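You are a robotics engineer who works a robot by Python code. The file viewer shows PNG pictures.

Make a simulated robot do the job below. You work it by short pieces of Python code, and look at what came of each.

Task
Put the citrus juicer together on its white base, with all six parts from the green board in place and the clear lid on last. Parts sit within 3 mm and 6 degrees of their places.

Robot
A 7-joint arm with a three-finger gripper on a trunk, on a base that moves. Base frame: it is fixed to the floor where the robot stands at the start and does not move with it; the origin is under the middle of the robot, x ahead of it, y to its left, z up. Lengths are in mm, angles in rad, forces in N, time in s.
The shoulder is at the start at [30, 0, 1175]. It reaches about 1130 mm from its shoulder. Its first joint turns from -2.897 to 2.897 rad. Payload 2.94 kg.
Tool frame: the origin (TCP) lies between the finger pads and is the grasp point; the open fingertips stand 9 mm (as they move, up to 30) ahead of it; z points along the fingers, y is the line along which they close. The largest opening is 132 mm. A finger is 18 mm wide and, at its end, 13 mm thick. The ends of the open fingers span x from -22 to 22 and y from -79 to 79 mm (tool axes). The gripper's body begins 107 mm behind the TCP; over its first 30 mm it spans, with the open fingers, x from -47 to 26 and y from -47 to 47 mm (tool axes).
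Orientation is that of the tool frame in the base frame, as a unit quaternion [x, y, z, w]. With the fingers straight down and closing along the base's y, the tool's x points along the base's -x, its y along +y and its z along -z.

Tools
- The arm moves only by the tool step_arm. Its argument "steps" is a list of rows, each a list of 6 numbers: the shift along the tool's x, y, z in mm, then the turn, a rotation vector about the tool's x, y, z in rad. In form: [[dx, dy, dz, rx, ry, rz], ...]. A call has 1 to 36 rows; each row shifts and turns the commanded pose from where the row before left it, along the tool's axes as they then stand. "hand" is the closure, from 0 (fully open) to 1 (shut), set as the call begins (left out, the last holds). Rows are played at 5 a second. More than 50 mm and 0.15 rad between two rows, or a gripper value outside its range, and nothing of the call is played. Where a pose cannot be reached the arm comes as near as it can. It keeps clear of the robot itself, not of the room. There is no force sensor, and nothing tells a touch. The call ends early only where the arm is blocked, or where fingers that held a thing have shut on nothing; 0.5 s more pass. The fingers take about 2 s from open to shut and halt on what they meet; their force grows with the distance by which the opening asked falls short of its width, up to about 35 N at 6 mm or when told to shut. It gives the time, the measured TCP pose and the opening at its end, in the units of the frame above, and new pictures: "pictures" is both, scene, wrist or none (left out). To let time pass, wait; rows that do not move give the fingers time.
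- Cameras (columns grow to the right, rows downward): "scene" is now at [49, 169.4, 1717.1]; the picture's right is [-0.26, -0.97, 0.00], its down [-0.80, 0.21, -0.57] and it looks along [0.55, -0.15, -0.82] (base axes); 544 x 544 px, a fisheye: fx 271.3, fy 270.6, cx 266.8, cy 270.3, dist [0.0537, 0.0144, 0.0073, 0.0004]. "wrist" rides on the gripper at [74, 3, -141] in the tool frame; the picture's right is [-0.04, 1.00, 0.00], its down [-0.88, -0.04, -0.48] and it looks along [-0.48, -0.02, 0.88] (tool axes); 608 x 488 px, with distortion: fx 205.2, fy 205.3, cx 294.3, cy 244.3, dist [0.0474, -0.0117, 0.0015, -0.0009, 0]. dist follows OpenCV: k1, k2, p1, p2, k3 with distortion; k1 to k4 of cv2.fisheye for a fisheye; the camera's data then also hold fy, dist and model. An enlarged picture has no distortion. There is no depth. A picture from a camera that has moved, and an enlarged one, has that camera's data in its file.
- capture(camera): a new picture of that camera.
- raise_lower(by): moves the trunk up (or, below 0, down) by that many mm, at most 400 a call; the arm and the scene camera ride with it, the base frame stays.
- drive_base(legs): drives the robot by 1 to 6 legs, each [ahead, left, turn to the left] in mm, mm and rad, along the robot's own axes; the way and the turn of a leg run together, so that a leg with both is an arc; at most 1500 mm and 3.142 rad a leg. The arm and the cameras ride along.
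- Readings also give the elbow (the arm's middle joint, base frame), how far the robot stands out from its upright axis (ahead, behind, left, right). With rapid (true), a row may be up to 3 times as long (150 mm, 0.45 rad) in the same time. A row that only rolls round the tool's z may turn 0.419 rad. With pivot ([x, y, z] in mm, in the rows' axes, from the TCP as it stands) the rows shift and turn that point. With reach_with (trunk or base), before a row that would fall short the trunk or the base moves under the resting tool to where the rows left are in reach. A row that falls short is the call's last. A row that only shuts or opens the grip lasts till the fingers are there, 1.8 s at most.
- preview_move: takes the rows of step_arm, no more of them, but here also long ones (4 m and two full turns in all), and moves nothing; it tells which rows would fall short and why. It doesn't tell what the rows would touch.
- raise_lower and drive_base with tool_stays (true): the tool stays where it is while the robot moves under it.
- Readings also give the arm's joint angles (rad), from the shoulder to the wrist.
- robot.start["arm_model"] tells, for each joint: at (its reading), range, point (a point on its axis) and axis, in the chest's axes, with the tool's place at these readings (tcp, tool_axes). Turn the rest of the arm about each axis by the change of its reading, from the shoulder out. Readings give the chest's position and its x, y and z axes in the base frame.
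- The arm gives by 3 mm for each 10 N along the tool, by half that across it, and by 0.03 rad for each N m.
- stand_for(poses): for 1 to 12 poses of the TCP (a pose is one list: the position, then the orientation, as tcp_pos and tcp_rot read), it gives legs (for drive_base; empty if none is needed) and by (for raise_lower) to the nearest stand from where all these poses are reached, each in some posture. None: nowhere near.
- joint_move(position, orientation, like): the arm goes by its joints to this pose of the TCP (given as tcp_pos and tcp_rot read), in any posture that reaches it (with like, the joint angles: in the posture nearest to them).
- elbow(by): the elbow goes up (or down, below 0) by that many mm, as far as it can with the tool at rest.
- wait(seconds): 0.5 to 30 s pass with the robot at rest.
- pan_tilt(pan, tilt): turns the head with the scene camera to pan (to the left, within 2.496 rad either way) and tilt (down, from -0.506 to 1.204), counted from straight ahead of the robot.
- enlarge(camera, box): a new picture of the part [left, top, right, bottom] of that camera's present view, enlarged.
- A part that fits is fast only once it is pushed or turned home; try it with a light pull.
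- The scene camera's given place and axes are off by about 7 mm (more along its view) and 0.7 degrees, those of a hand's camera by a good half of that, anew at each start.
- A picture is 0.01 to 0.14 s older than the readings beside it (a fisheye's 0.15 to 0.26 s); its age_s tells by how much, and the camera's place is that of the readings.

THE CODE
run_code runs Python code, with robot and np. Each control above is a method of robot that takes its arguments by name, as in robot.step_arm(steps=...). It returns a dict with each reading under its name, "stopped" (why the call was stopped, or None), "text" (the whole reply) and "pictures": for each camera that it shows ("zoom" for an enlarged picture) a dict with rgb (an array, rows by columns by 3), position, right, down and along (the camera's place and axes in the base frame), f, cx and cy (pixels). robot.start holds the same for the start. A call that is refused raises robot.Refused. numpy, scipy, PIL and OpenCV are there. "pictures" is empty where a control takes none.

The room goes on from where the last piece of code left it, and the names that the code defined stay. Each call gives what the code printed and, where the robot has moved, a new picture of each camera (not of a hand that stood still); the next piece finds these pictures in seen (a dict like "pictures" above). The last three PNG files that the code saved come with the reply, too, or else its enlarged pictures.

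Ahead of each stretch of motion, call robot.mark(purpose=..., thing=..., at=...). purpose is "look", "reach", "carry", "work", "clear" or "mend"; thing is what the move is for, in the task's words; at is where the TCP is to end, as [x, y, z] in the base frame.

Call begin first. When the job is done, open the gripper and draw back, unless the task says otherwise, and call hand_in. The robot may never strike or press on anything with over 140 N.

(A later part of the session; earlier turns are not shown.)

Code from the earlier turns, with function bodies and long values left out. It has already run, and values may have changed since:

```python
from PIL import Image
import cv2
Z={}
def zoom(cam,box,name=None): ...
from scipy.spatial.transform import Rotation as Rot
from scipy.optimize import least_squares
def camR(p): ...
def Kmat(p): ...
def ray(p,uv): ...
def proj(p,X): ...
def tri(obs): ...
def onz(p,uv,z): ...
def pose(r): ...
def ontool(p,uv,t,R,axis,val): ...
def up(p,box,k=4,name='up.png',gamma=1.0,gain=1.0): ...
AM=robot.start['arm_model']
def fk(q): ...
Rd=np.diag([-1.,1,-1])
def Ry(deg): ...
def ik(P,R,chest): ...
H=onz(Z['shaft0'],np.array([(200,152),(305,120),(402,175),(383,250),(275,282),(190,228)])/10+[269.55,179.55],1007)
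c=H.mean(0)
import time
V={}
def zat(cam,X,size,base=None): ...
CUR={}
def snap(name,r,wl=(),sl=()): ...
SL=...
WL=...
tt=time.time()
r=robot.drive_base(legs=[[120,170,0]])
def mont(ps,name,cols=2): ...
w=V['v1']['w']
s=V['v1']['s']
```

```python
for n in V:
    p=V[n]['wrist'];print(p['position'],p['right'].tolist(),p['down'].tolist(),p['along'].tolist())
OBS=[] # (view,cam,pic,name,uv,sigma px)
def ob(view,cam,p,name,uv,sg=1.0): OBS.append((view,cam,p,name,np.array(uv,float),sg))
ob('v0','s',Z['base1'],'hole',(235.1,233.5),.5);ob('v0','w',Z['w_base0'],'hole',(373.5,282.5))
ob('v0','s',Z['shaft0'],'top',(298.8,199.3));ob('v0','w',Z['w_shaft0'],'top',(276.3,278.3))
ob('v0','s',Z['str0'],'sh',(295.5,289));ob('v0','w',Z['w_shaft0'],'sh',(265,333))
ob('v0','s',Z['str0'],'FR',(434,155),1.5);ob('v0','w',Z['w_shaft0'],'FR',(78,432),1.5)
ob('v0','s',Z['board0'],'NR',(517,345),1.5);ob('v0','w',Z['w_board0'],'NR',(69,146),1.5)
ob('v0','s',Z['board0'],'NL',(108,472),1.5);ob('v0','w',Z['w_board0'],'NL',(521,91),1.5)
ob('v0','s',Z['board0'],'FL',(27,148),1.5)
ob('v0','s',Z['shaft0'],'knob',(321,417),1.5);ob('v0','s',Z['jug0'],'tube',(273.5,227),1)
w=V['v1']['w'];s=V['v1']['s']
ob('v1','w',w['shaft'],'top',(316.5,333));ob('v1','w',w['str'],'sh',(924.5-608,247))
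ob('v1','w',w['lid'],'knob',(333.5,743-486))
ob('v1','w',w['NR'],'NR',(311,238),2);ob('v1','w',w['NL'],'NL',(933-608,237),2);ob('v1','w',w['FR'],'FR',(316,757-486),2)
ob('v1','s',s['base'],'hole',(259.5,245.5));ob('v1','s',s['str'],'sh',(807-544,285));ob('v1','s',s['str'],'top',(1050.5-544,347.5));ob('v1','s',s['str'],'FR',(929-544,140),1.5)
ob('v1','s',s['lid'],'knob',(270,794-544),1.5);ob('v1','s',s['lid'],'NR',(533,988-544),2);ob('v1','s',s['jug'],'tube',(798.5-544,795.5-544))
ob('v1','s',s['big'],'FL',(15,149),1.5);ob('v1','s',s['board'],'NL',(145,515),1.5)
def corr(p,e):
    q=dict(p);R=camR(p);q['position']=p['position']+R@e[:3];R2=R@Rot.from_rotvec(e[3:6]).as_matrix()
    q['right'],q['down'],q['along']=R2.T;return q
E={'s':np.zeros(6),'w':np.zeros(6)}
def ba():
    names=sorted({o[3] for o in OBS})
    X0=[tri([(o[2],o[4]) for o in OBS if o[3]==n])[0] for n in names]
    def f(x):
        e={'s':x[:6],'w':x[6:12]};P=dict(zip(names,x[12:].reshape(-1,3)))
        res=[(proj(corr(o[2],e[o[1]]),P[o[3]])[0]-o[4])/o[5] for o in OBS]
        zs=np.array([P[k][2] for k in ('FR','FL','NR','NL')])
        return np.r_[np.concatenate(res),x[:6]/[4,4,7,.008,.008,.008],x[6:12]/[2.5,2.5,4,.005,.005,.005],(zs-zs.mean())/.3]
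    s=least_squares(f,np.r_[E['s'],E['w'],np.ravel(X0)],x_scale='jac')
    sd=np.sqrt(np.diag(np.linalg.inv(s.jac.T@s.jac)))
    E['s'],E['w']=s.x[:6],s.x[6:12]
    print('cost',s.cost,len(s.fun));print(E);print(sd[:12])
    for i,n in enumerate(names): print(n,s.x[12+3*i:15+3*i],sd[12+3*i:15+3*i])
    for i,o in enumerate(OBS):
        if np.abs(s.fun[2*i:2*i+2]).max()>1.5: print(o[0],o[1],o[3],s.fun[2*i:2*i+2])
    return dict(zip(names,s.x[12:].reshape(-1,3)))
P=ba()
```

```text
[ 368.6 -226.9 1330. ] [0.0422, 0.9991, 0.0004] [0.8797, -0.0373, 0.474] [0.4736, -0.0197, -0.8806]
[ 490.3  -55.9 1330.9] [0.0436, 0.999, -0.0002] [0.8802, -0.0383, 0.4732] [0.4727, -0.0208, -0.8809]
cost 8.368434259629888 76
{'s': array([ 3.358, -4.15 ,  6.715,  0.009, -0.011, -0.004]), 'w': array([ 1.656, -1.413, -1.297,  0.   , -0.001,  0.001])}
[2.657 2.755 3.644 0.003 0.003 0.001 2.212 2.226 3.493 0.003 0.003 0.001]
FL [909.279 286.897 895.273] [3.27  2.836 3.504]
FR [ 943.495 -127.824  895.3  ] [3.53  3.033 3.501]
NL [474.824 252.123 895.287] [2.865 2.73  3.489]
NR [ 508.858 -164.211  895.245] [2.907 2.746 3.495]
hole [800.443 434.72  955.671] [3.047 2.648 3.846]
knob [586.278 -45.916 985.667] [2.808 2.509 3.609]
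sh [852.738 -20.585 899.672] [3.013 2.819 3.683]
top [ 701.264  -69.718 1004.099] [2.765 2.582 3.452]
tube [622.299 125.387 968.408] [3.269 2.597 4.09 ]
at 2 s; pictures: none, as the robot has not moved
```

```python
h1=zoom('scene',[335,160,435,260],'hand1')
def shift(a,b,box,mode=cv2.MOTION_TRANSLATION):
    A=cv2.cvtColor(a,cv2.COLOR_RGB2GRAY).astype(np.float32);B=cv2.cvtColor(b,cv2.COLOR_RGB2GRAY).astype(np.float32)
    T=A[box[1]:box[3],box[0]:box[2]];M=np.array([[1,0,box[0]],[0,1,box[1]]],np.float32)
    cc,M=cv2.findTransformECC(T,B,M,mode,(3,200,1e-7),None,5)
    return cc,M[:,2]-box[:2]
print(shift(Z['hand0']['rgb'],h1['rgb'],(250,180,390,290)),h1['f'])
print(shift(Z['hand0']['rgb'],h1['rgb'],(70,350,115,450)))
print(shift(V['v0']['wrist']['rgb'],V['v1']['wrist']['rgb'],(295,2,390,70)))
for i in range(3):
    r=robot.capture(camera='wrist');print(r['text'],r['pictures']['wrist']['position'],r['pictures']['wrist']['along'].tolist())
print(seen['wrist']['position'],seen['wrist']['along'].tolist())
print(V['v0']['wrist']['position'],robot.start['pictures']['wrist']['position'])
for n in V:
    p=V[n]['scene'];print(p['position'],p['right'].tolist(),p['down'].tolist(),p['along'].tolist())
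    q=V[n]['r']['joint angles'];print(q,fk(q)[0]@np.array(V[n]['r']['chest axes'])+V[n]['r']['chest position'],V[n]['r']['tcp_pos'])
Image.fromarray(h1['rgb'][::4,::4]).save('a.png')
```

```text
(0.8885664977344561, array([-0.273, -0.815])) 1145.6
(0.9822746351269684, array([ 0.168, -0.61 ]))
(0.9823424067724068, array([0.068, 0.637]))
taken [ 490.3  -55.9 1330.9] [0.4727, -0.0208, -0.8809]
taken [ 490.3  -55.9 1330.9] [0.4727, -0.0208, -0.8809]
taken [ 490.3  -55.9 1330.9] [0.4727, -0.0208, -0.8809]
[ 490.3  -55.9 1330.9] [0.4727, -0.0208, -0.8809]
[ 368.6 -226.9 1330. ] [ 368.6 -226.9 1330. ]
[  49.   169.4 1717.1] [-0.2603, -0.9655, 0.0004] [-0.795, 0.2141, -0.5676] [0.5479, -0.148, -0.8233]
[0.511, -0.049, 0.278, 1.805, 0.002, 1.108, -0.513] [ 438.567 -227.859 1190.844] [442.3, -228.8, 1188.5]
[ 170.2  339.3 1717.1] [-0.2593, -0.9658, 0.0004] [-0.7952, 0.2133, -0.5676] [0.5481, -0.1475, -0.8233]
[0.513, -0.049, 0.276, 1.805, 0.0, 1.11, -0.513] [ 557.796  -59.855 1192.801] [564.2, -60.5, 1189.3]
at 2 s; pictures: a.png
```

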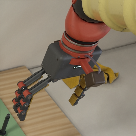

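```python
def cw(p): return corr(p,E['w'])
def cs(p): return corr(p,E['s'])
def fitcirc(obs,x0,fix={}):
    # obs: list of (pic,pts); params cx,cy,z,r
    x0=np.array(x0,float);free=[i for i in range(4) if i not in fix]
    def f(x):
        a=x0.copy();a[free]=x
        return np.concatenate([np.linalg.norm(np.atleast_2d(onz(p,u,a[2]))[:,:2]-a[:2],axis=1)-a[3] for p,u in obs])
    s=least_squares(f,x0[free],loss='soft_l1',f_scale=.2);a=x0.copy();a[free]=s.x
    return a,float(np.sqrt(np.mean(s.fun**2)))
A=np.array
w=V['v1']['w'];s=V['v1']['s']
o=A([608,0]);o2=A([544,0])
print('str rim outer',fitcirc([(cw(w['str']),A([(786,265),(928,162),(1073,262),(928,381)])-o),(cs(s['str']),A([(698,255),(805,178),(928,266),(815,348)])-o2)],[852,-20,930,60]))
print('str flange',fitcirc([(cw(w['str']),A([(772,252),(930,131),(1083,250)])-o),(cs(s['str']),A([(684,268),(937,280),(810,372)])-o2)],[852,-20,920,66]))
print('str floor',fitcirc([(cw(w['str']),A([(808,248),(925,334),(1042,245)])-o),(cs(s['str']),A([(805,215),(713,275),(904,288)])-o2)],[852,-20,900,50]))
print('str hole',fitcirc([(cw(w['str']),A([(901,247),(925,228.5),(948,247),(924,265.5)])-o),(cs(s['str']),A([(788,285),(826,285),(807,270.5),(807,299.5)])-o2)],[852,-20,900,10]))
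for a,b in [((1083,217),(685,287)),((1157,209),(630,302)),((1162,262),(646,335)),((1089,271),(701,318))]:
    print('tab',tri([(cw(w['str']),A(a)-o),(cs(s['str']),A(b)-o2)]))
o=A([608,486]);o2=A([544,544])
print('jug rim',fitcirc([(cw(w['jug']),A([(980,620),(1104,720),(827,770),(1060,640)])-o),(cs(s['jug']),A([(651,780),(797,660),(951,795),(810,910)])-o2)],[622,125,980,70]))
print('jug tube',fitcirc([(cs(s['jug']),A([(772,795),(825,796),(799,774),(799,818)])-o2)],[622.3,125.4,968,12],fix=[2]))
print('jug tube in',fitcirc([(cs(s['jug']),A([(780.5,795),(816.5,796),(799,780.5),(799,810.5)])-o2)],[622.3,125.4,968,12],fix=[2]))
print('jug bottom',fitcirc([(cw(w['jug']),A([(791,725),(915,599),(830,637)])-o),(cs(s['jug']),A([(656,885),(785,993),(700,962),(890,950)])-o2)],[622,125,895,70]))
print('jug floor',fitcirc([(cw(w['jug']),A([(1026,690),(1000,750),(870,821)])-o),(cs(s['jug']),A([(790,748),(690,790),(900,810)])-o2)],[622,125,910,70]))
o=A([0,486]);o2=A([0,544])
print('lid bottom',fitcirc([(cw(w['lid']),A([(207,695),(330,567),(455,690)])-o),(cs(s['lid']),A([(84,880),(245,1022),(140,985)])-o2)],[586,-46,895,68]))
print('lid top',fitcirc([(cw(w['lid']),A([(228,725),(335,619),(438,722),(333,828)])-o),(cs(s['lid']),A([(145,805),(245,730),(374,840),(275,919)])-o2)],[586,-46,965,50]))
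print('knob',fitcirc([(cw(w['lid']),A([(303,743),(364,743),(333,773)])-o),(cs(s['lid']),A([(268,768),(303,797),(237,790)])-o2)],[586,-46,985,13],fix=[2]))
print('base boss top',fitcirc([(cs(s['base']),A([(174,255),(265,181),(344,237),(255,312)]))],[800,435,955.7,40],fix=[2]))
print('base top',fitcirc([(cs(s['base']),A([(123,290),(275,154),(160,198),(385,190)]))],[800.4,434.7,948,65],fix=[0]))
print('base bottom',fitcirc([(cs(s['base']),A([(275,446),(432,315),(380,405),(190,425)]))],[800.4,434.7,892,70],fix=[0]))
print('small tip',tri([(cw(w['shaft']),(492,215)),(cs(s['small']),(286,262))]))
print('small bottom',fitcirc([(cw(w['shaft']),A([(483,119),(445,137),(523,137)])),(cs(s['small']),A([(275,349),(240,332),(308,335)]))],[700,-10,895.3,20],fix=[2]))
print('big bottom',fitcirc([(cs(s['big']),A([(298,373),(252,355),(345,353),(240,325),(356,322)]))],[770,185,895.3,28],fix=[2]))
```

```text
str rim outer (array([851.141, -20.36 , 920.945,  60.813]), 0.47145007360937846)
str flange (array([850.525, -20.3  , 909.822,  67.197]), 0.3480072170693123)
str floor (array([851.232, -20.609, 901.846,  51.215]), 0.11656930845327095)
str hole (array([852.81 , -20.623, 899.89 ,  10.344]), 0.21662694233359833)
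tab (array([846.293,  48.322, 908.473]), [10.866893254632396, 10.866893254632492])
tab (array([842.789,  79.725, 909.282]), [10.947865879176929, 10.947865879176737])
tab (array([836.977,  77.255, 919.05 ]), [9.323395424590906, 9.323395424590672])
tab (array([838.967,  46.642, 921.07 ]), [9.151084634653213, 9.151084634653591])
jug rim (array([623.87 , 125.144, 978.475,  64.601]), 0.6710834111350122)
jug tube (array([622.131, 125.484, 968.   ,  11.534]), 0.043899931312090815)
jug tube in (array([622.337, 125.423, 968.   ,   7.849]), 0.011411435020965751)
jug bottom (array([624.074, 125.579, 894.462,  60.131]), 0.10663907638602031)
jug floor (array([625.817, 123.526, 916.819,  56.232]), 2.648943257423613)
lid bottom (array([585.222, -44.873, 904.561,  66.499]), 0.7303198122522637)
lid top (array([585.703, -45.696, 965.299,  49.526]), 0.25064946855849696)
knob (array([586.452, -46.154, 985.   ,  13.969]), 0.23985533791671326)
base boss top (array([800.75 , 434.978, 955.7  ,  39.239]), 0.3598048154018754)
base top (array([800.4  , 434.443, 942.915,  67.318]), 1.1602899418863524)
base bottom (array([800.4  , 434.683, 892.775,  71.204]), 0.3956303322737384)
small tip (array([698.668,  -7.887, 937.101]), [0.9751825140369899, 0.9751825140373226])
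small bottom (array([697.65 ,  -7.177, 895.3  ,  19.236]), 0.3445379910096257)
big bottom (array([757.685, 171.11 , 895.3  ,  29.105]), 0.15244229525389558)
at 2 s; pictures: none, as the robot has not moved
```

```python
RD=[(V[n]['r'],V[n]['wrist']) for n in V]
def mount():
    ts=[];rs=[]
    for r,p in RD:
        t,R=pose(r);rs.append(R.T@camR(p))
    Rc=Rot.from_matrix(rs).mean().as_matrix()
    for r,p in RD:
        t,R=pose(r);R=camR(p)@Rc.T;ts.append(R.T@(p['position']-t))
    tc=np.clip(np.mean(ts,0),[73.7,2.7,-141.3],[74.3,3.3,-140.7])
    return tc,Rc
TC,RC=mount()
def tool(p=None):
    p=p or CUR['wrist'];R=camR(p)@RC.T
    return p['position']-R@TC,R
def yawof(R): return np.degrees(np.arctan2(-R[1,0],-R[0,0]))
def report():
    t,R=tool();print('tool',t,'yaw %.2f'%yawof(R),'zaxis',R[:,2]*1000)
LOG=[]
from scipy.interpolate import CubicSpline
def plan(wps,Rt=None,vmax=44,wmax=.14,blend=40,nmin=2,turn=(0,1),start=None):
    t,R=start or tool();Rt=R if Rt is None else Rt
    W=[t]+[np.array(x,float) for x in wps]
    pts=[W[0]]
    for i in range(1,len(W)-1):
        a,b,c=W[i-1],W[i],W[i+1];la=np.linalg.norm(a-b);lc=np.linalg.norm(c-b)
        p0=b+(a-b)/la*min(blend,la*.5);p2=b+(c-b)/lc*min(blend*1.5,lc*.5)
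        for u in np.linspace(0,1,12): pts.append((1-u)**2*p0+2*u*(1-u)*b+u*u*p2)
    pts.append(W[-1]);pts=np.array(pts)
    S=np.r_[0,np.cumsum(np.linalg.norm(np.diff(pts,axis=0),axis=1)+1e-9)]
    rv=Rot.from_matrix(Rt@R.T).as_rotvec()
    for n in range(nmin,37):
        x=(np.arange(n)+.5)/n;v=np.minimum(1,np.minimum(x,1-x)*n/2.5+.1);u=np.r_[0,np.cumsum(v)]/v.sum()
        Ps=np.stack([np.interp(u*S[-1],S,pts[:,k]) for k in range(3)],1)
        ur=np.clip((u-turn[0])/(turn[1]-turn[0]),0,1)
        Rs=[Rot.from_rotvec(rv*a).as_matrix()@R for a in ur]
        rows=np.array([np.r_[Rs[i].T@(Ps[i+1]-Ps[i]),Rot.from_matrix(Rs[i].T@Rs[i+1]).as_rotvec()] for i in range(n)])
        if np.linalg.norm(rows[:,:3],axis=1).max()<=vmax and np.linalg.norm(rows[:,3:],axis=1).max()<=wmax: return rows
    raise Exception('too long')
CMD=[tool()[0].copy(),Ry(0.06)]
def play(rows,hand=None):
    kw={} if hand is None else dict(hand=float(hand))
    rows=np.array(rows,float)
    r=robot.step_arm(steps=rows.tolist(),pictures='wrist',**kw)
    for x in rows:
        CMD[0]=CMD[0]+CMD[1]@x[:3];CMD[1]=CMD[1]@Rot.from_rotvec(x[3:]).as_matrix()
    CUR['wrist']=r['pictures']['wrist'];RD.append(({k:x for k,x in r.items() if k!='pictures'},CUR['wrist']))
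    t,R=tool();LOG.append((rows,hand,CMD[0].copy(),CMD[1].copy(),CUR['wrist']))
    print('rows',len(rows),'stopped',r['stopped'],'t',r['time_s'],'read',r['tcp_pos'],'width',r['gripper_width'],'q',r['joint angles'],'trunk',r['trunk travel left (down, up)'])
    report();print('meas-cmd',t-CMD[0],Rot.from_matrix(R@CMD[1].T).as_rotvec()*1000)
    return r
report()
rows=plan([[701.3,-69.7,1075]],Ry(90))
print(robot.preview_move(steps=rows.tolist())['text'])
robot.mark(purpose='reach',thing='black shaft on the green board',at=[701,-70,985])
r=play(rows,0.68)
snap('v2',r,[('shaft',(701,-70,960),150),('top',(701,-70,1000),100),('str',(852,-20,910),150),('FR',P['FR'],100),('NR',P['NR'],100),('NL',P['NL'],100),('FL',P['FL'],100),('knob',P['knob'],100),('tube',P['tube'],100),('small',(698,-8,920),100),('big',(758,171,925),100)],[('shaft',(690,-72,1020),60)])
w=V['v2']['w'];print(w.keys())
mont([w['shaft'],w['top'],w['str'],w['knob']],'a.png');mont([w['FR'],w['NR'],w['small'],V['v2']['s']['shaft']],'b.png')
```

```text
tool [ 563.968  -58.932 1189.316] yaw 0.02 zaxis [  -4.475    1.736 -999.988]
every row is in reach
rows 14 stopped None t 6.2 read [702.3, -69.2, 1076.4] width 41.9 q [0.415, 0.291, 0.328, 1.55, 0.003, 0.963, -1.984] trunk [-238.0, 302.0]
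tool [ 700.453  -69.163 1075.176] yaw 89.95 zaxis [   2.04    -1.131 -999.997]
meas-cmd [-1.365  0.632 -0.458] [ 0.607  2.434 -1.627]
dict_keys(['shaft', 'top', 'str', 'FR', 'NR', 'NL', 'FL', 'knob', 'tube', 'small', 'big'])
at 6 s; pictures: scene, wrist, a.png, b.png
```

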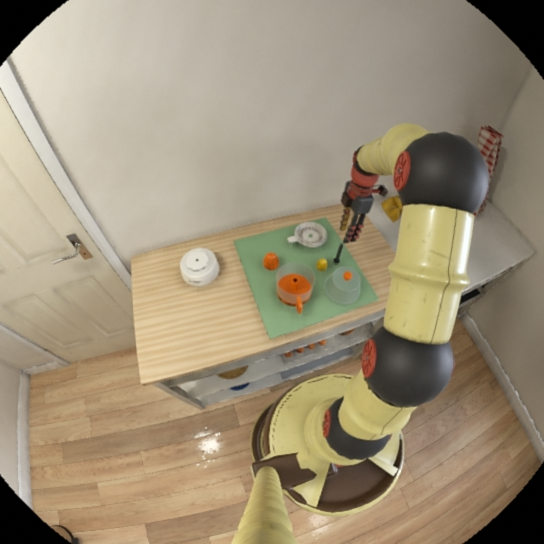

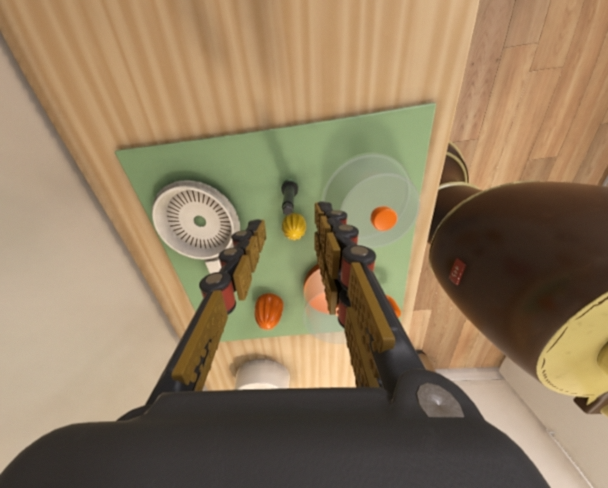

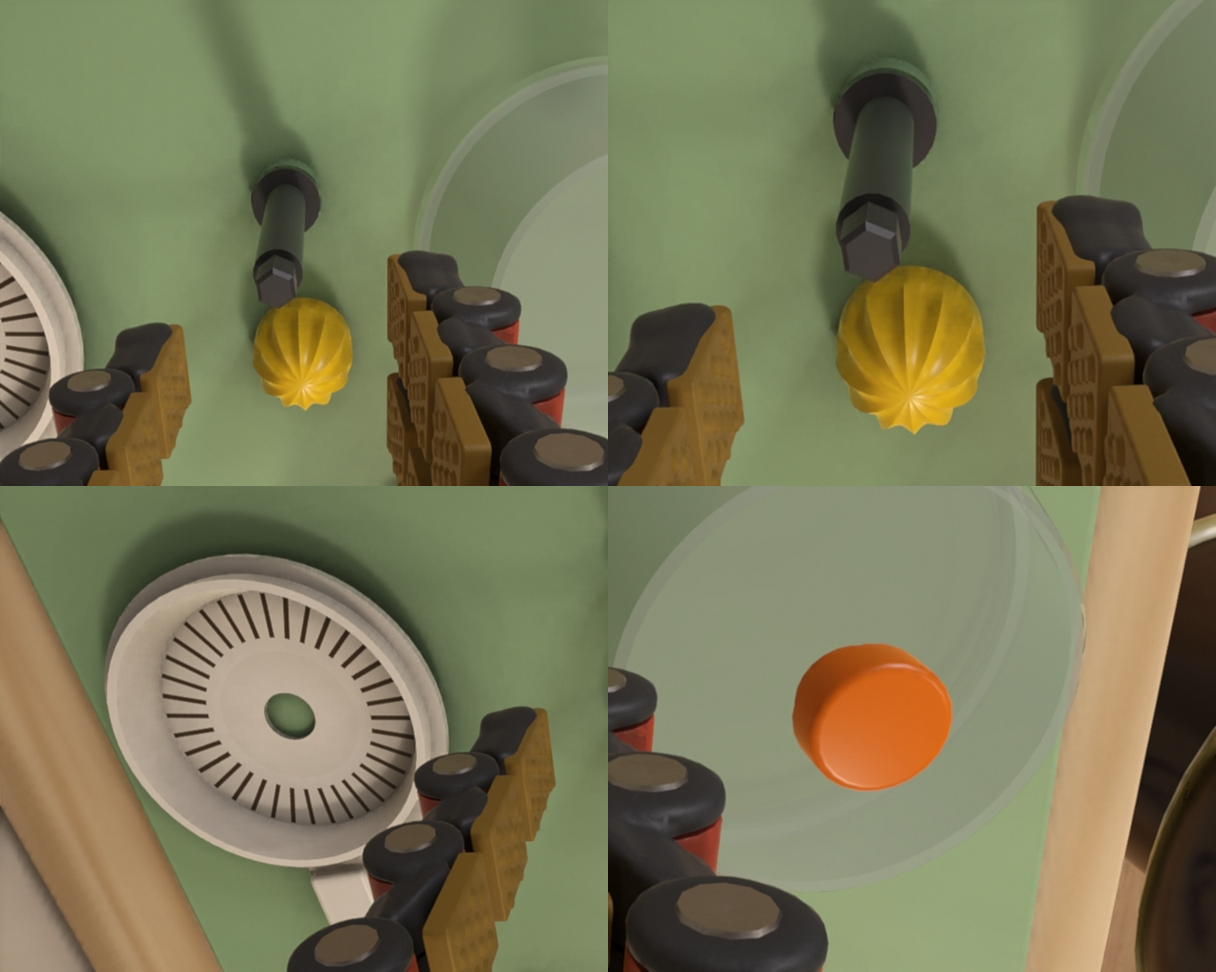

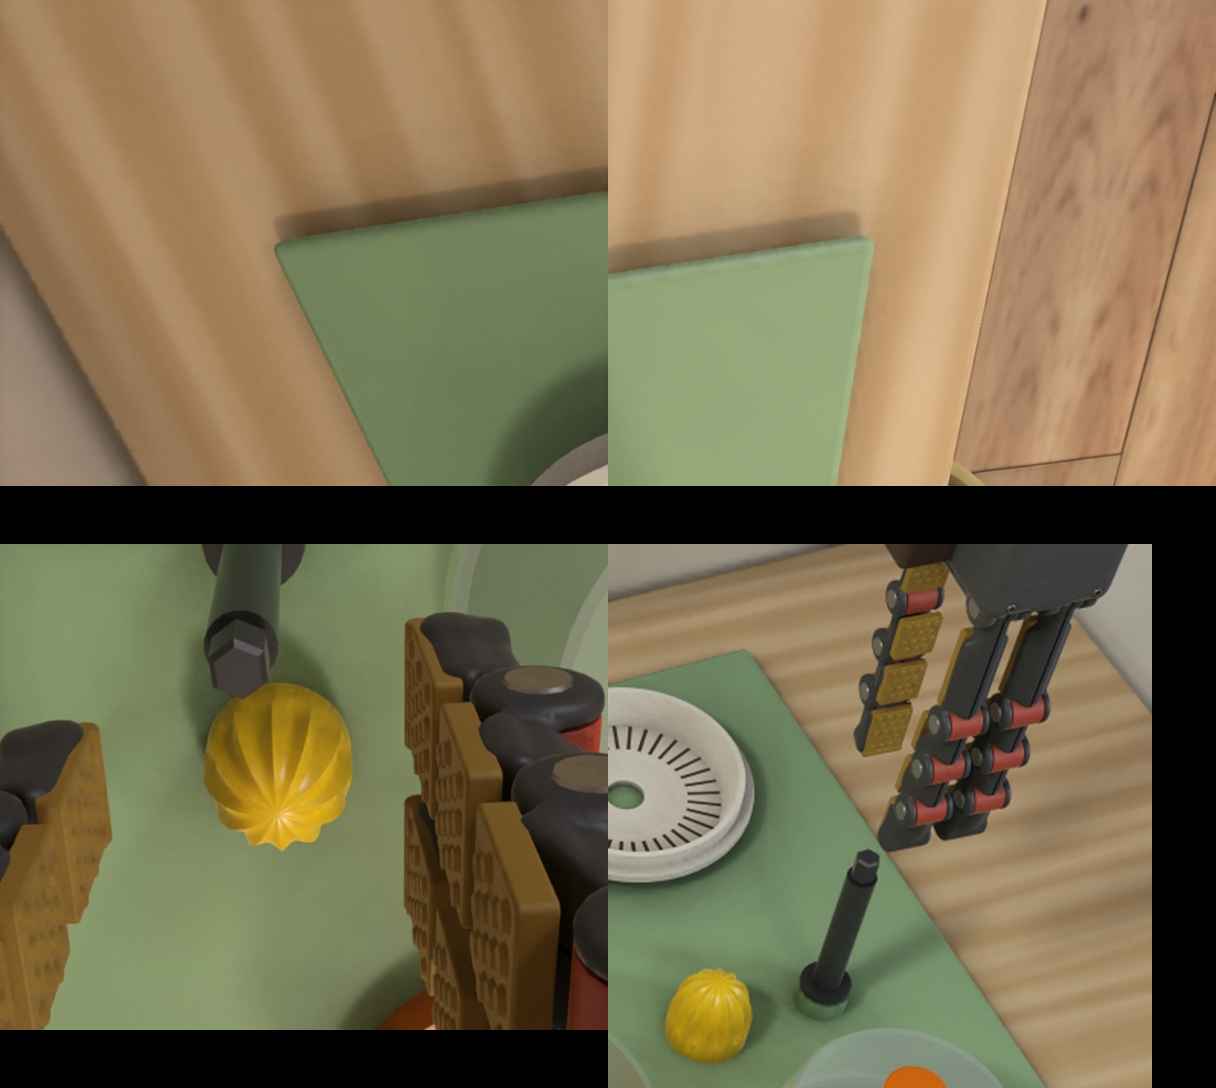

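```python
w=V['v2']['w']
ob('v2','w',w['top'],'top',(869.5-608,257.5));ob('v2','w',w['str'],'sh',(289.5,716.5-486));ob('v2','w',w['knob'],'knob',(881-608,726-486),2)
ob('v2','w',w['FR'],'FR',(274,245),2);ob('v2','w',w['NR'],'NR',(873-608,239),2)
ob('v2','w',w['small'],'stip',(279,815-544));ob('v1','w',V['v1']['w']['shaft'],'stip',(492,215),1.5)
ob('v2','w',w['top'],'collar',(885-608,121),1.5);ob('v1','w',V['v1']['w']['shaft'],'collar',(322,196),1.5);ob('v0','w',Z['w_shaft0'],'collar',(217,144),1.5)
P=ba()
up(w['top'],(215,185,315,285),8,'a.png',0.7,1.5)
mont([w['NL'],w['FL'],w['big'],w['tube']],'b.png')
t,R=tool()
print('R near',ontool(cw(w['small']),[(405,620-544),(405,745-544),(405,798-544),(404,905-544)],t,R,1,21))
print('L',ontool(cw(w['small']),[(100,725-544),(112,838-544)],t,R,1,-21))
t,R=tool(V['v0']['wrist'])
print('R near pad1',ontool(cw(Z['fR0']),[(193,42),(180,110),(176,141),(165,200)],t,R,1,66))
print('L pad1',ontool(cw(Z['fL0']),[(447,46),(469,123)],t,R,1,-66))
```

```text
cost 18.22933996787266 96
{'s': array([-0.193, -4.073,  9.802,  0.011, -0.01 , -0.005]), 'w': array([ 4.987,  0.604,  0.427, -0.002, -0.005, -0.   ])}
[1.946 2.481 2.619 0.002 0.002 0.001 0.587 1.444 2.75  0.001 0.002 0.001]
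FL [913.839 288.227 893.277] [1.287 0.93  3.132]
FR [ 948.888 -127.143  893.353] [0.929 0.694 3.132]
NL [478.719 253.491 893.29 ] [0.562 0.841 3.124]
NR [ 512.94  -163.356  893.2  ] [0.531 0.43  3.11 ]
collar [704.959 -68.512 908.661] [0.43  0.439 3.236]
hole [805.101 436.469 952.857] [1.099 0.891 3.202]
knob [589.84  -44.548 984.424] [0.365 0.347 3.046]
sh [857.032 -19.467 898.509] [0.639 0.49  3.199]
stip [701.227  -6.892 936.299] [0.328 0.501 3.226]
top [ 704.936  -67.841 1003.586] [0.306 0.318 3.044]
tube [626.166 126.846 966.823] [1.756 0.783 3.817]
v1 w top [1.618 0.473]
R near [[ 23.976  21.     17.07 ]
 [  6.573  21.     16.842]
 [ -1.343  21.     16.738]
 [-19.471  21.     18.331]]
L [[  9.548 -21.     21.276]
 [ -7.287 -21.     19.688]]
R near pad1 [[ 23.437  66.     -2.302]
 [  5.857  66.     -1.159]
 [ -2.334  66.     -1.746]
 [-20.351  66.     -0.814]]
L pad1 [[ 10.281 -66.     -0.665]
 [ -7.513 -66.     -0.793]]
at 6 s; pictures: a.png, b.png
```

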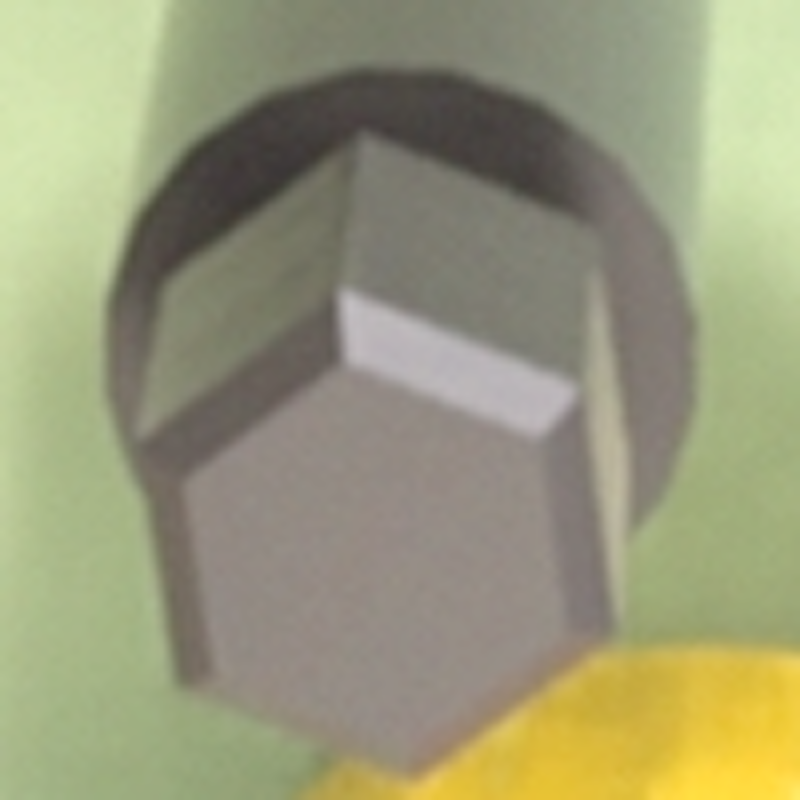

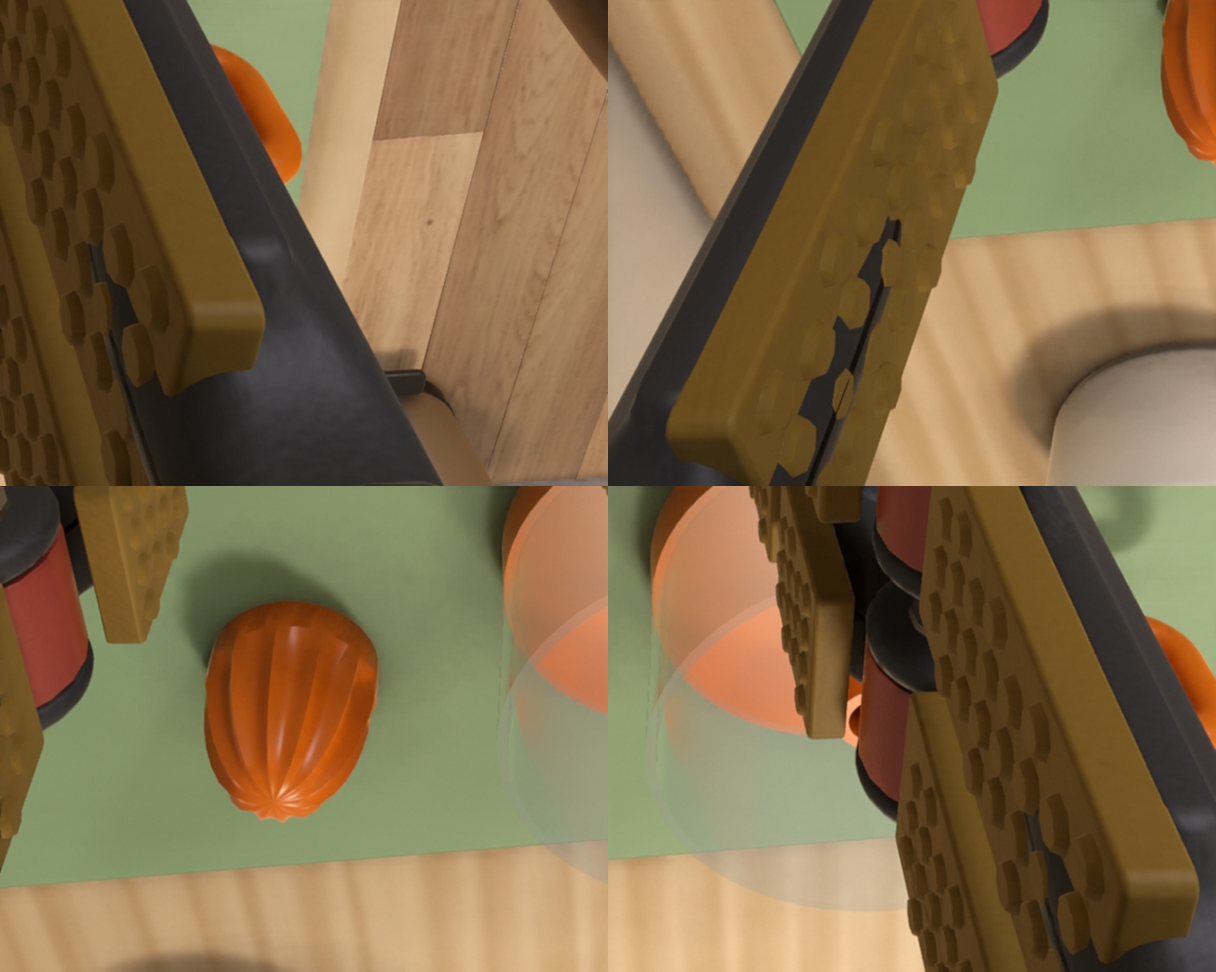

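```python
def upc(pts,box,k): return (A(pts,float)+.5)/k-.5+box[:2]
def hexfit(H):
    c=H.mean(0);a=np.arctan2(H[:,1]-c[1],H[:,0]-c[0]);return c,np.linalg.norm(H-c,axis=1),np.degrees(np.angle(np.exp(6j*a).mean()))/6%60
u=upc([(345,362),(540,440),(570,640),(405,762),(212,682),(183,483)],(215,185),8)
print(u.mean(0),hexfit(onz(cw(w['top']),u,P['top'][2])))
u=upc([(338,285),(580,382),(615,632),(412,782),(178,688),(140,440)],(215,185),8)
print(hexfit(onz(cw(w['top']),u,P['top'][2]-1.5)))
print(hexfit(onz(cs(Z['base1']),np.array([(172,330),(222,235),(345,188),(438,247),(392,345),(265,392)])/10+204.55,P['hole'][2])))
from scipy.ndimage import map_coordinates,gaussian_filter
def gray(p): return p['rgb'].astype(float).mean(2)
def ortho(p,x0,x1,y0,y1,z,res,color=False):
    xs=np.arange(x0,x1,res);ys=np.arange(y1,y0,-res);X,Y=np.meshgrid(xs,ys)
    uv=proj(p,np.c_[X.ravel(),Y.ravel(),np.full(X.size,z)]).astype(np.float32)
    return cv2.remap(p['rgb'] if color else gray(p).astype(np.float32),uv[:,0].reshape(X.shape),uv[:,1].reshape(X.shape),cv2.INTER_CUBIC)
for cam,c,reg,res in (('scene',cs,(-150,330,750,1400),4),('wrist',cw,(180,400,-750,-330),3)):
    out=[]
    for z in range(-30,41,5):
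        I=[ortho(c(V[n][cam]),*reg,z,res) for n in ('v0','v1')]
        I=[gaussian_filter(i,1)-gaussian_filter(i,6) for i in I]
        out.append(np.corrcoef(I[0].ravel(),I[1].ravel())[0,1])
    print(cam,A(out),range(-30,41,5)[int(np.argmax(out))])
```

```text
[261.542 254.75 ] (array([ 704.994,  -68.091, 1003.586]), array([4.66 , 4.652, 4.668, 4.725, 4.66 , 4.624]), np.float64(34.511491853305515))
(array([ 705.018,  -68.177, 1002.086]), array([5.856, 5.812, 5.761, 5.854, 5.797, 5.702]), np.float64(34.80180057706838))
(array([805.108, 436.448, 952.857]), array([6.468, 6.169, 6.588, 6.441, 6.316, 6.629]), np.float64(41.13317939065445))
scene [0.806 0.828 0.848 0.867 0.883 0.896 0.907 0.915 0.921 0.924 0.924 0.921 0.915 0.905 0.894] 15
wrist [0.741 0.78  0.816 0.848 0.874 0.896 0.912 0.922 0.926 0.923 0.915 0.9   0.879 0.853 0.822] 10
at 6 s; pictures: none, as the robot has not moved
```

```python
FOBS=[('v0',Z['fR0'],(193,42),(21.9,66,9)),('v0',Z['fR0'],(180,110),(4.1,66,9)),('v0',Z['fR0'],(176,141),(-4.1,66,9)),('v0',Z['fR0'],(165,200),(-21.9,66,9)),('v0',Z['fL0'],(447,46),(8.9,-66,9)),('v0',Z['fL0'],(469,123),(-8.9,-66,9))]
for i,o in enumerate(OBS):
    if o[:2]==('v2','w') and o[3]=='top': OBS[i]=o[:4]+(A([261.5,254.75]),.7)
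def ba(pn=.3,rn=.0005):
    names=sorted({o[3] for o in OBS});views=sorted({o[0] for o in OBS if o[1]=='w'})
    X0=[tri([(o[2],o[4]) for o in OBS if o[3]==n])[0] for n in names];N=12+3*len(names)
    def f(x):
        e={'s':x[:6],'w':x[6:12]};P=dict(zip(names,x[12:N].reshape(-1,3)));D=dict(zip(views,x[N:].reshape(-1,6)))
        res=[(proj(corr(o[2],e[o[1]]+(D[o[0]] if o[1]=='w' else 0)),P[o[3]])[0]-o[4])/o[5] for o in OBS]
        for v,p,uv,X in FOBS:
            t,R=tool(p);res.append((proj(corr(p,e['w']),t+R@A(X))[0]-uv)/3)
        zs=np.array([P[k][2] for k in ('FR','FL','NR','NL')])
        return np.r_[np.concatenate(res),x[:6]/[6,6,14,.01,.01,.01],x[6:12]/[4,4,9,.006,.006,.006],(zs-zs.mean())/.3,(x[N:].reshape(-1,6)/([pn]*3+[rn]*3)).ravel()]
    s=least_squares(f,np.r_[E['s'],E['w'],np.ravel(X0),np.zeros(6*len(views))],x_scale='jac')
    sd=np.sqrt(np.diag(np.linalg.inv(s.jac.T@s.jac)))
    E['s'],E['w']=s.x[:6],s.x[6:12]
    print('cost',s.cost,len(s.fun));print({k:v*[1,1,1,1e3,1e3,1e3] for k,v in E.items()});print(s.x[N:].reshape(-1,6)*[1,1,1,1e3,1e3,1e3])
    for i,n in enumerate(names): print(n,s.x[12+3*i:15+3*i],sd[12+3*i:15+3*i])
    for i,o in enumerate(OBS):
        if np.abs(s.fun[2*i:2*i+2]).max()>1.7: print(o[0],o[1],o[3],s.fun[2*i:2*i+2])
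    return dict(zip(names,s.x[12:N].reshape(-1,3)))
P=ba()
t,R=tool()
print('R near',ontool(cw(w['small']),[(405,620-544),(405,745-544),(405,798-544),(404,905-544)],t,R,2,28))
print('L',ontool(cw(w['small']),[(100,725-544),(112,838-544)],t,R,2,28))
print('top in this view',onz(cw(w['top']),(261.5,254.75),P['top'][2]))
```

```text
cost 13.255305382670114 126
{'s': array([  0.893,  -1.562,  17.602,   8.123, -11.176,  -5.339]), 'w': array([ 4.553, -2.663,  9.629, -0.083, -3.151, -1.033])}
[[ 0.044  0.131 -0.128 -0.162  0.093  0.2  ]
 [ 0.069 -0.155  0.142  0.249  0.007 -0.216]
 [-0.007 -0.082 -0.077 -0.043 -0.086  0.01 ]]
FL [913.325 288.755 884.357] [1.332 0.987 1.041]
FR [ 947.977 -125.937  884.408] [1.024 0.745 1.03 ]
NL [478.747 253.514 884.375] [0.699 0.931 1.018]
NR [ 513.378 -162.817  884.301] [0.586 0.489 0.987]
collar [704.887 -67.861 899.776] [0.528 0.504 1.337]
hole [804.655 436.691 944.272] [1.152 0.964 1.255]
knob [590.186 -44.182 975.543] [0.418 0.415 0.901]
sh [856.483 -18.682 889.382] [0.757 0.582 1.145]
stip [701.09   -6.454 927.451] [0.442 0.6   1.31 ]
top [705.026 -67.387 994.425] [0.379 0.383 0.788]
tube [626.493 127.023 957.681] [1.778 0.844 2.605]
R near [[ 22.388  20.913  28.   ]
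 [  4.766  20.96   28.   ]
 [ -3.265  20.982  28.   ]
 [-20.613  20.881  28.   ]]
L [[  9.474 -20.61   28.   ]
 [ -7.809 -20.858  28.   ]]
top in this view [705.043 -67.184 994.425]
at 6 s; pictures: none, as the robot has not moved
```

```python
FC=A([0.8,0.1,0])
r=play(plan([A([705.0,-67.4,983])-Ry(90)@FC],Ry(90),vmax=35))
snap('v3',r,[('shaft',(705,-67,950),170),('top',(705,-67,990),100),('collar',(705,-67,900),100),('str',P['sh'],100),('knob',P['knob'],100),('FR',P['FR'],100),('NR',P['NR'],100)],[('shaft',(694,-72,960),40)])
w=V['v3']['w'];t,R=tool()
print(R.T@(P['top']-t))
mont([w['shaft'],w['top'],w['collar'],V['v3']['s']['shaft']],'a.png')
```

```text
rows 4 stopped None t 7.4 read [705.7, -67.5, 983.3] width 41.9 q [0.408, 0.377, 0.405, 1.555, 0.003, 0.798, -1.979] trunk [-238.0, 302.0]
tool [704.242 -66.971 982.322] yaw 89.98 zaxis [   1.546   -0.494 -999.999]
meas-cmd [-2.443  0.309 -1.147] [ 0.115  0.887 -1.951]
[  0.421  -0.803 -12.102]
at 7 s; pictures: scene, wrist, a.png
```

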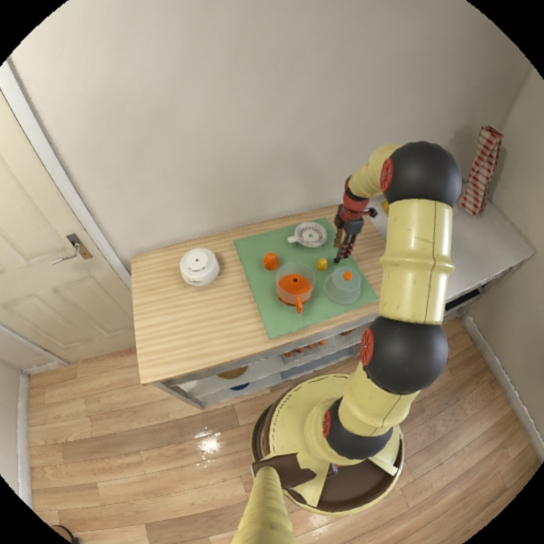

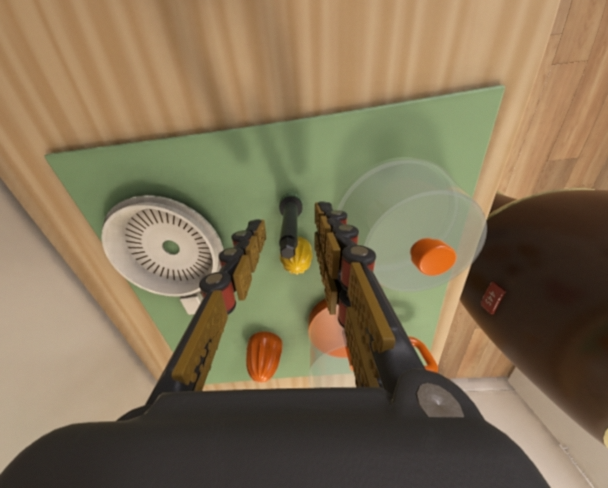

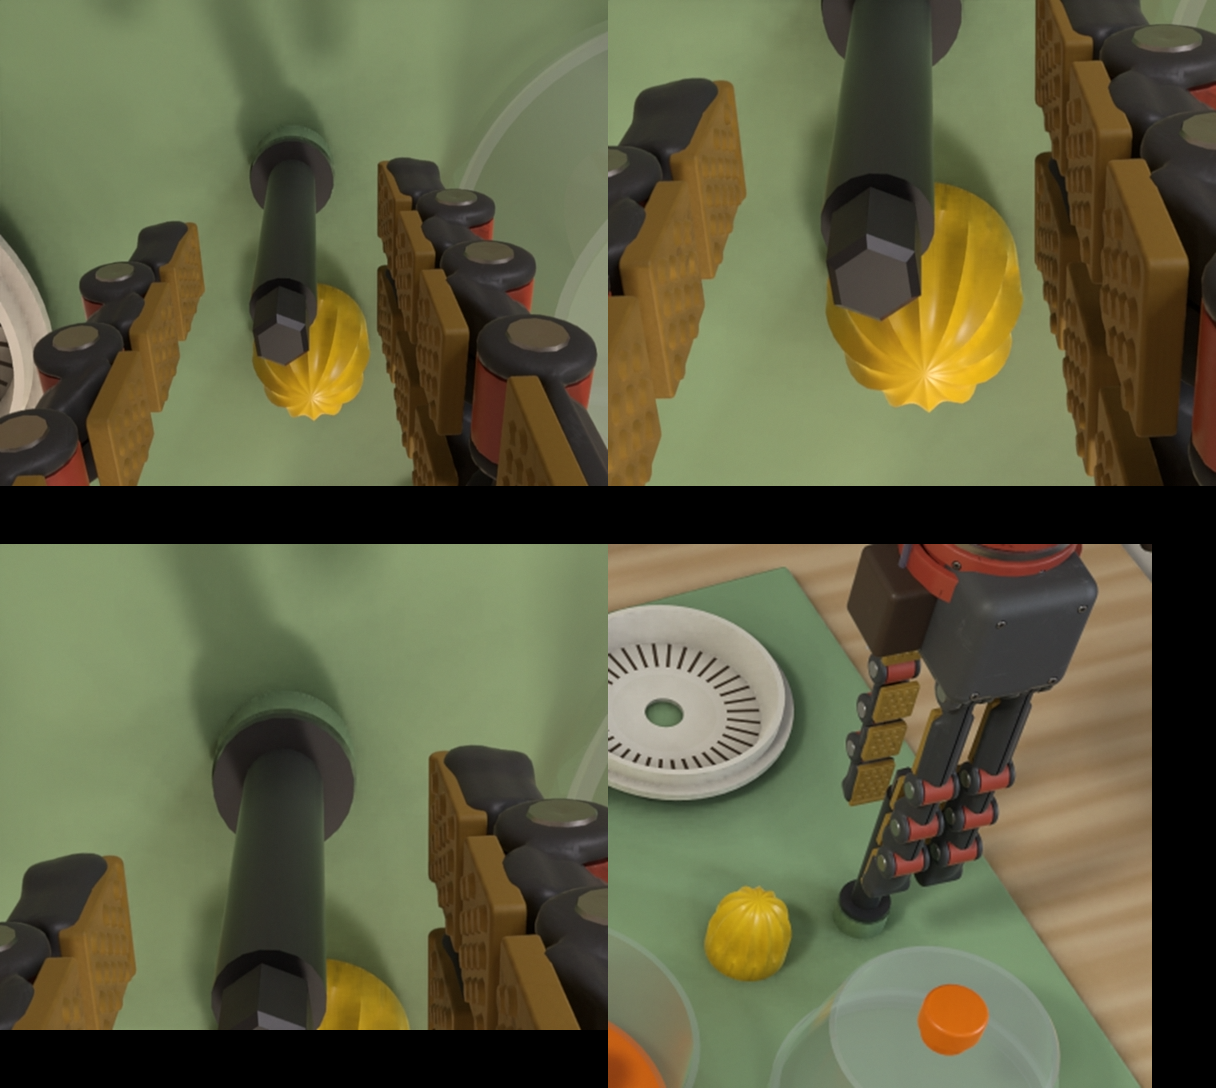

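```python
u=A([(866,251),(907,264),(912,300),(880,316),(840,305),(835,273)])-[608,0]
H=onz(cw(w['top']),u,P['top'][2]);print(hexfit(H),R.T@(H.mean(0)-t))
c,_=fitcirc([(cw(w['collar']),A([(212,783),(285,716),(357,785),(235,833),(328,838)])-[0,544])],[705,-67,P['collar'][2],13],fix=[2]);print(c,_,R.T@(c[:3]-t))
ob('v3','w',w['top'],'top',proj(cw(w['top']),H.mean(0))[0]);ob('v3','w',w['top'],'stip',(927-608,373))
print(proj(cw(w['top']),P['stip']))
up(w['top'],(205,165,425,425),4,'a.png',0.7,1.2)
```

```text
(array([704.803, -67.169, 994.425]), array([4.474, 4.7  , 4.779, 4.179, 4.668, 4.555]), np.float64(35.04506224078216)) [  0.204  -0.579 -12.102]
[704.644 -67.65  899.776  12.684] 0.1527507453348058 [ 0.638 -0.274 82.547]
[[318.196 379.39 ]]
at 7 s; pictures: a.png
```

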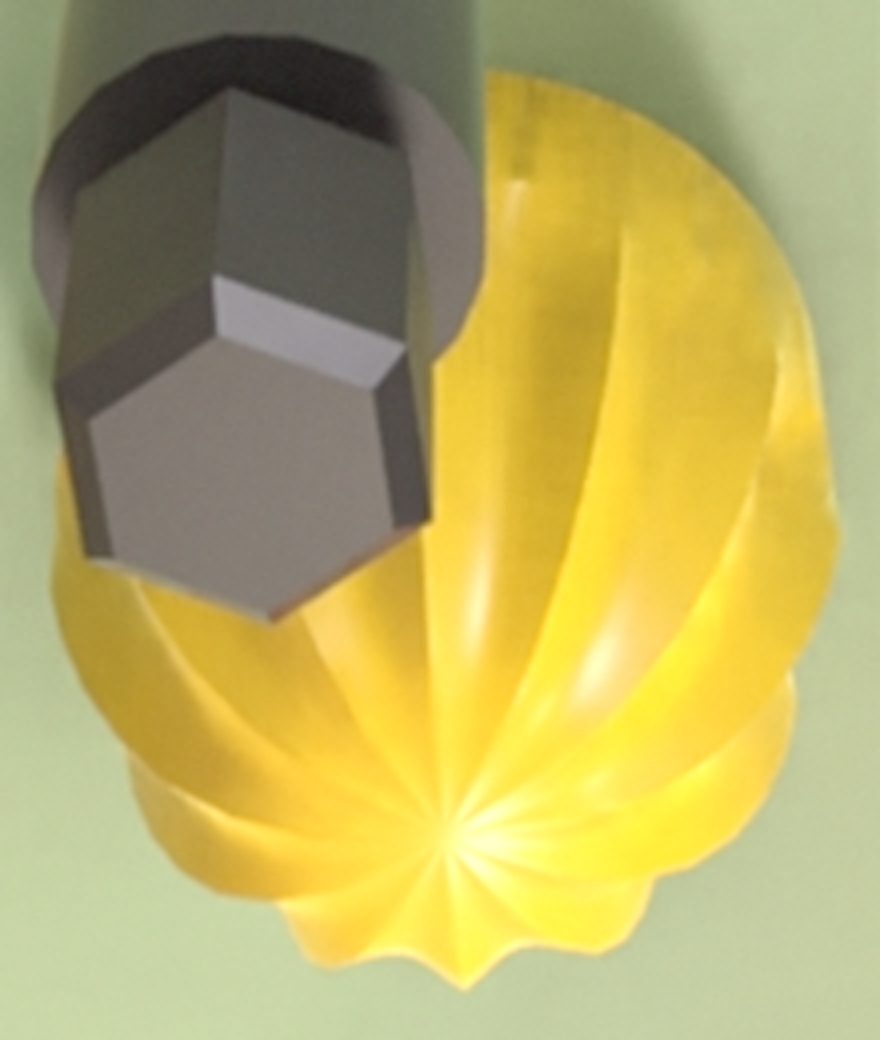

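```python
r=play([[0]*6],1.0)
snap('v4',r,[('shaft',(705,-67,950),170),('top',(705,-67,990),100),('collar',(705,-67,900),100)],[('shaft',(694,-72,960),40)])
w=V['v4']['w'];t,R=tool()
mont([w['shaft'],w['top'],w['collar'],V['v4']['s']['shaft']],'a.png')
```

```text
rows 1 stopped None t 8.5 read [705.6, -67.7, 983.8] width 13.7 q [0.408, 0.379, 0.405, 1.553, 0.005, 0.801, -1.981] trunk [-238.0, 302.0]
tool [704.262 -67.261 983.331] yaw 89.95 zaxis [  -0.689    2.417 -999.997]
meas-cmd [-2.423  0.019 -0.138] [ 3.024  3.125 -2.423]
at 9 s; pictures: scene, wrist, a.png
```

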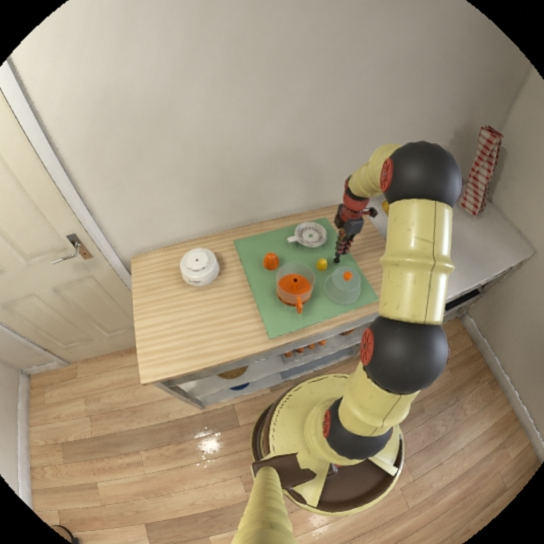

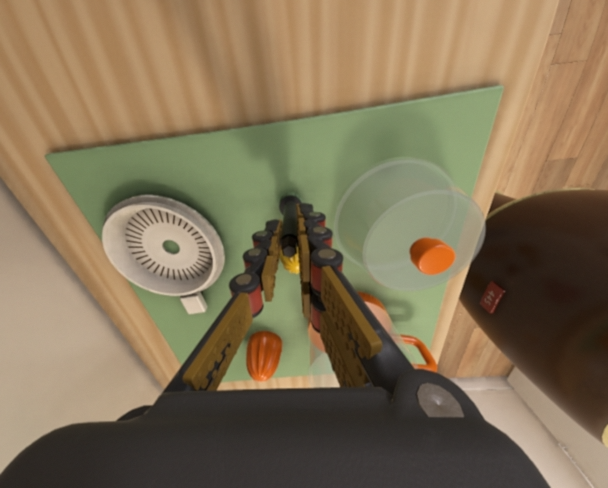

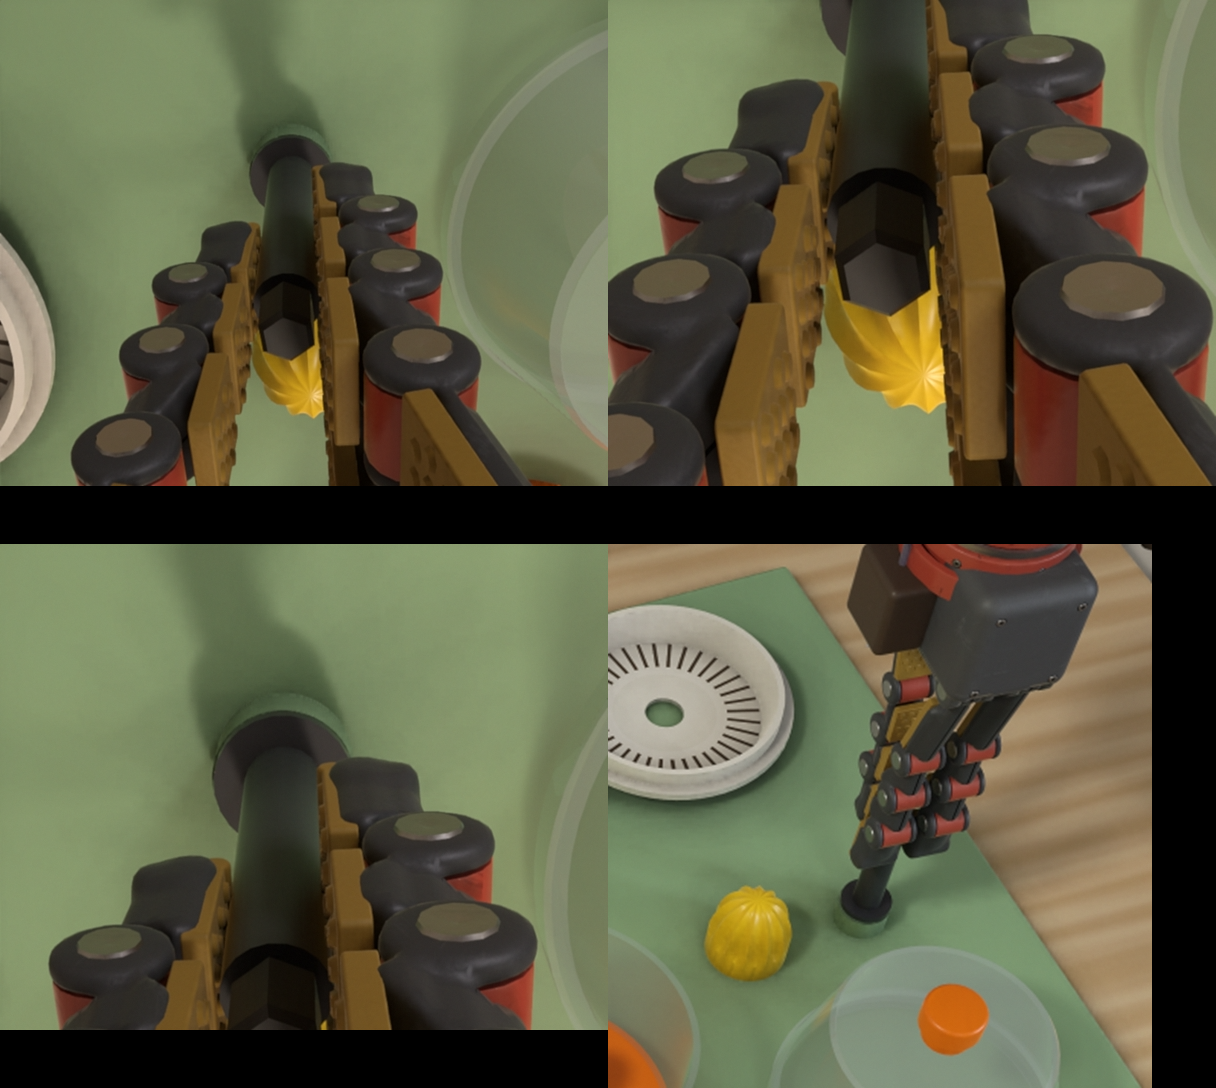

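```python
up(w['top'],(205,160,365,320),5,'a.png',0.55,1.6)
```

```text
at 9 s; pictures: a.png
```

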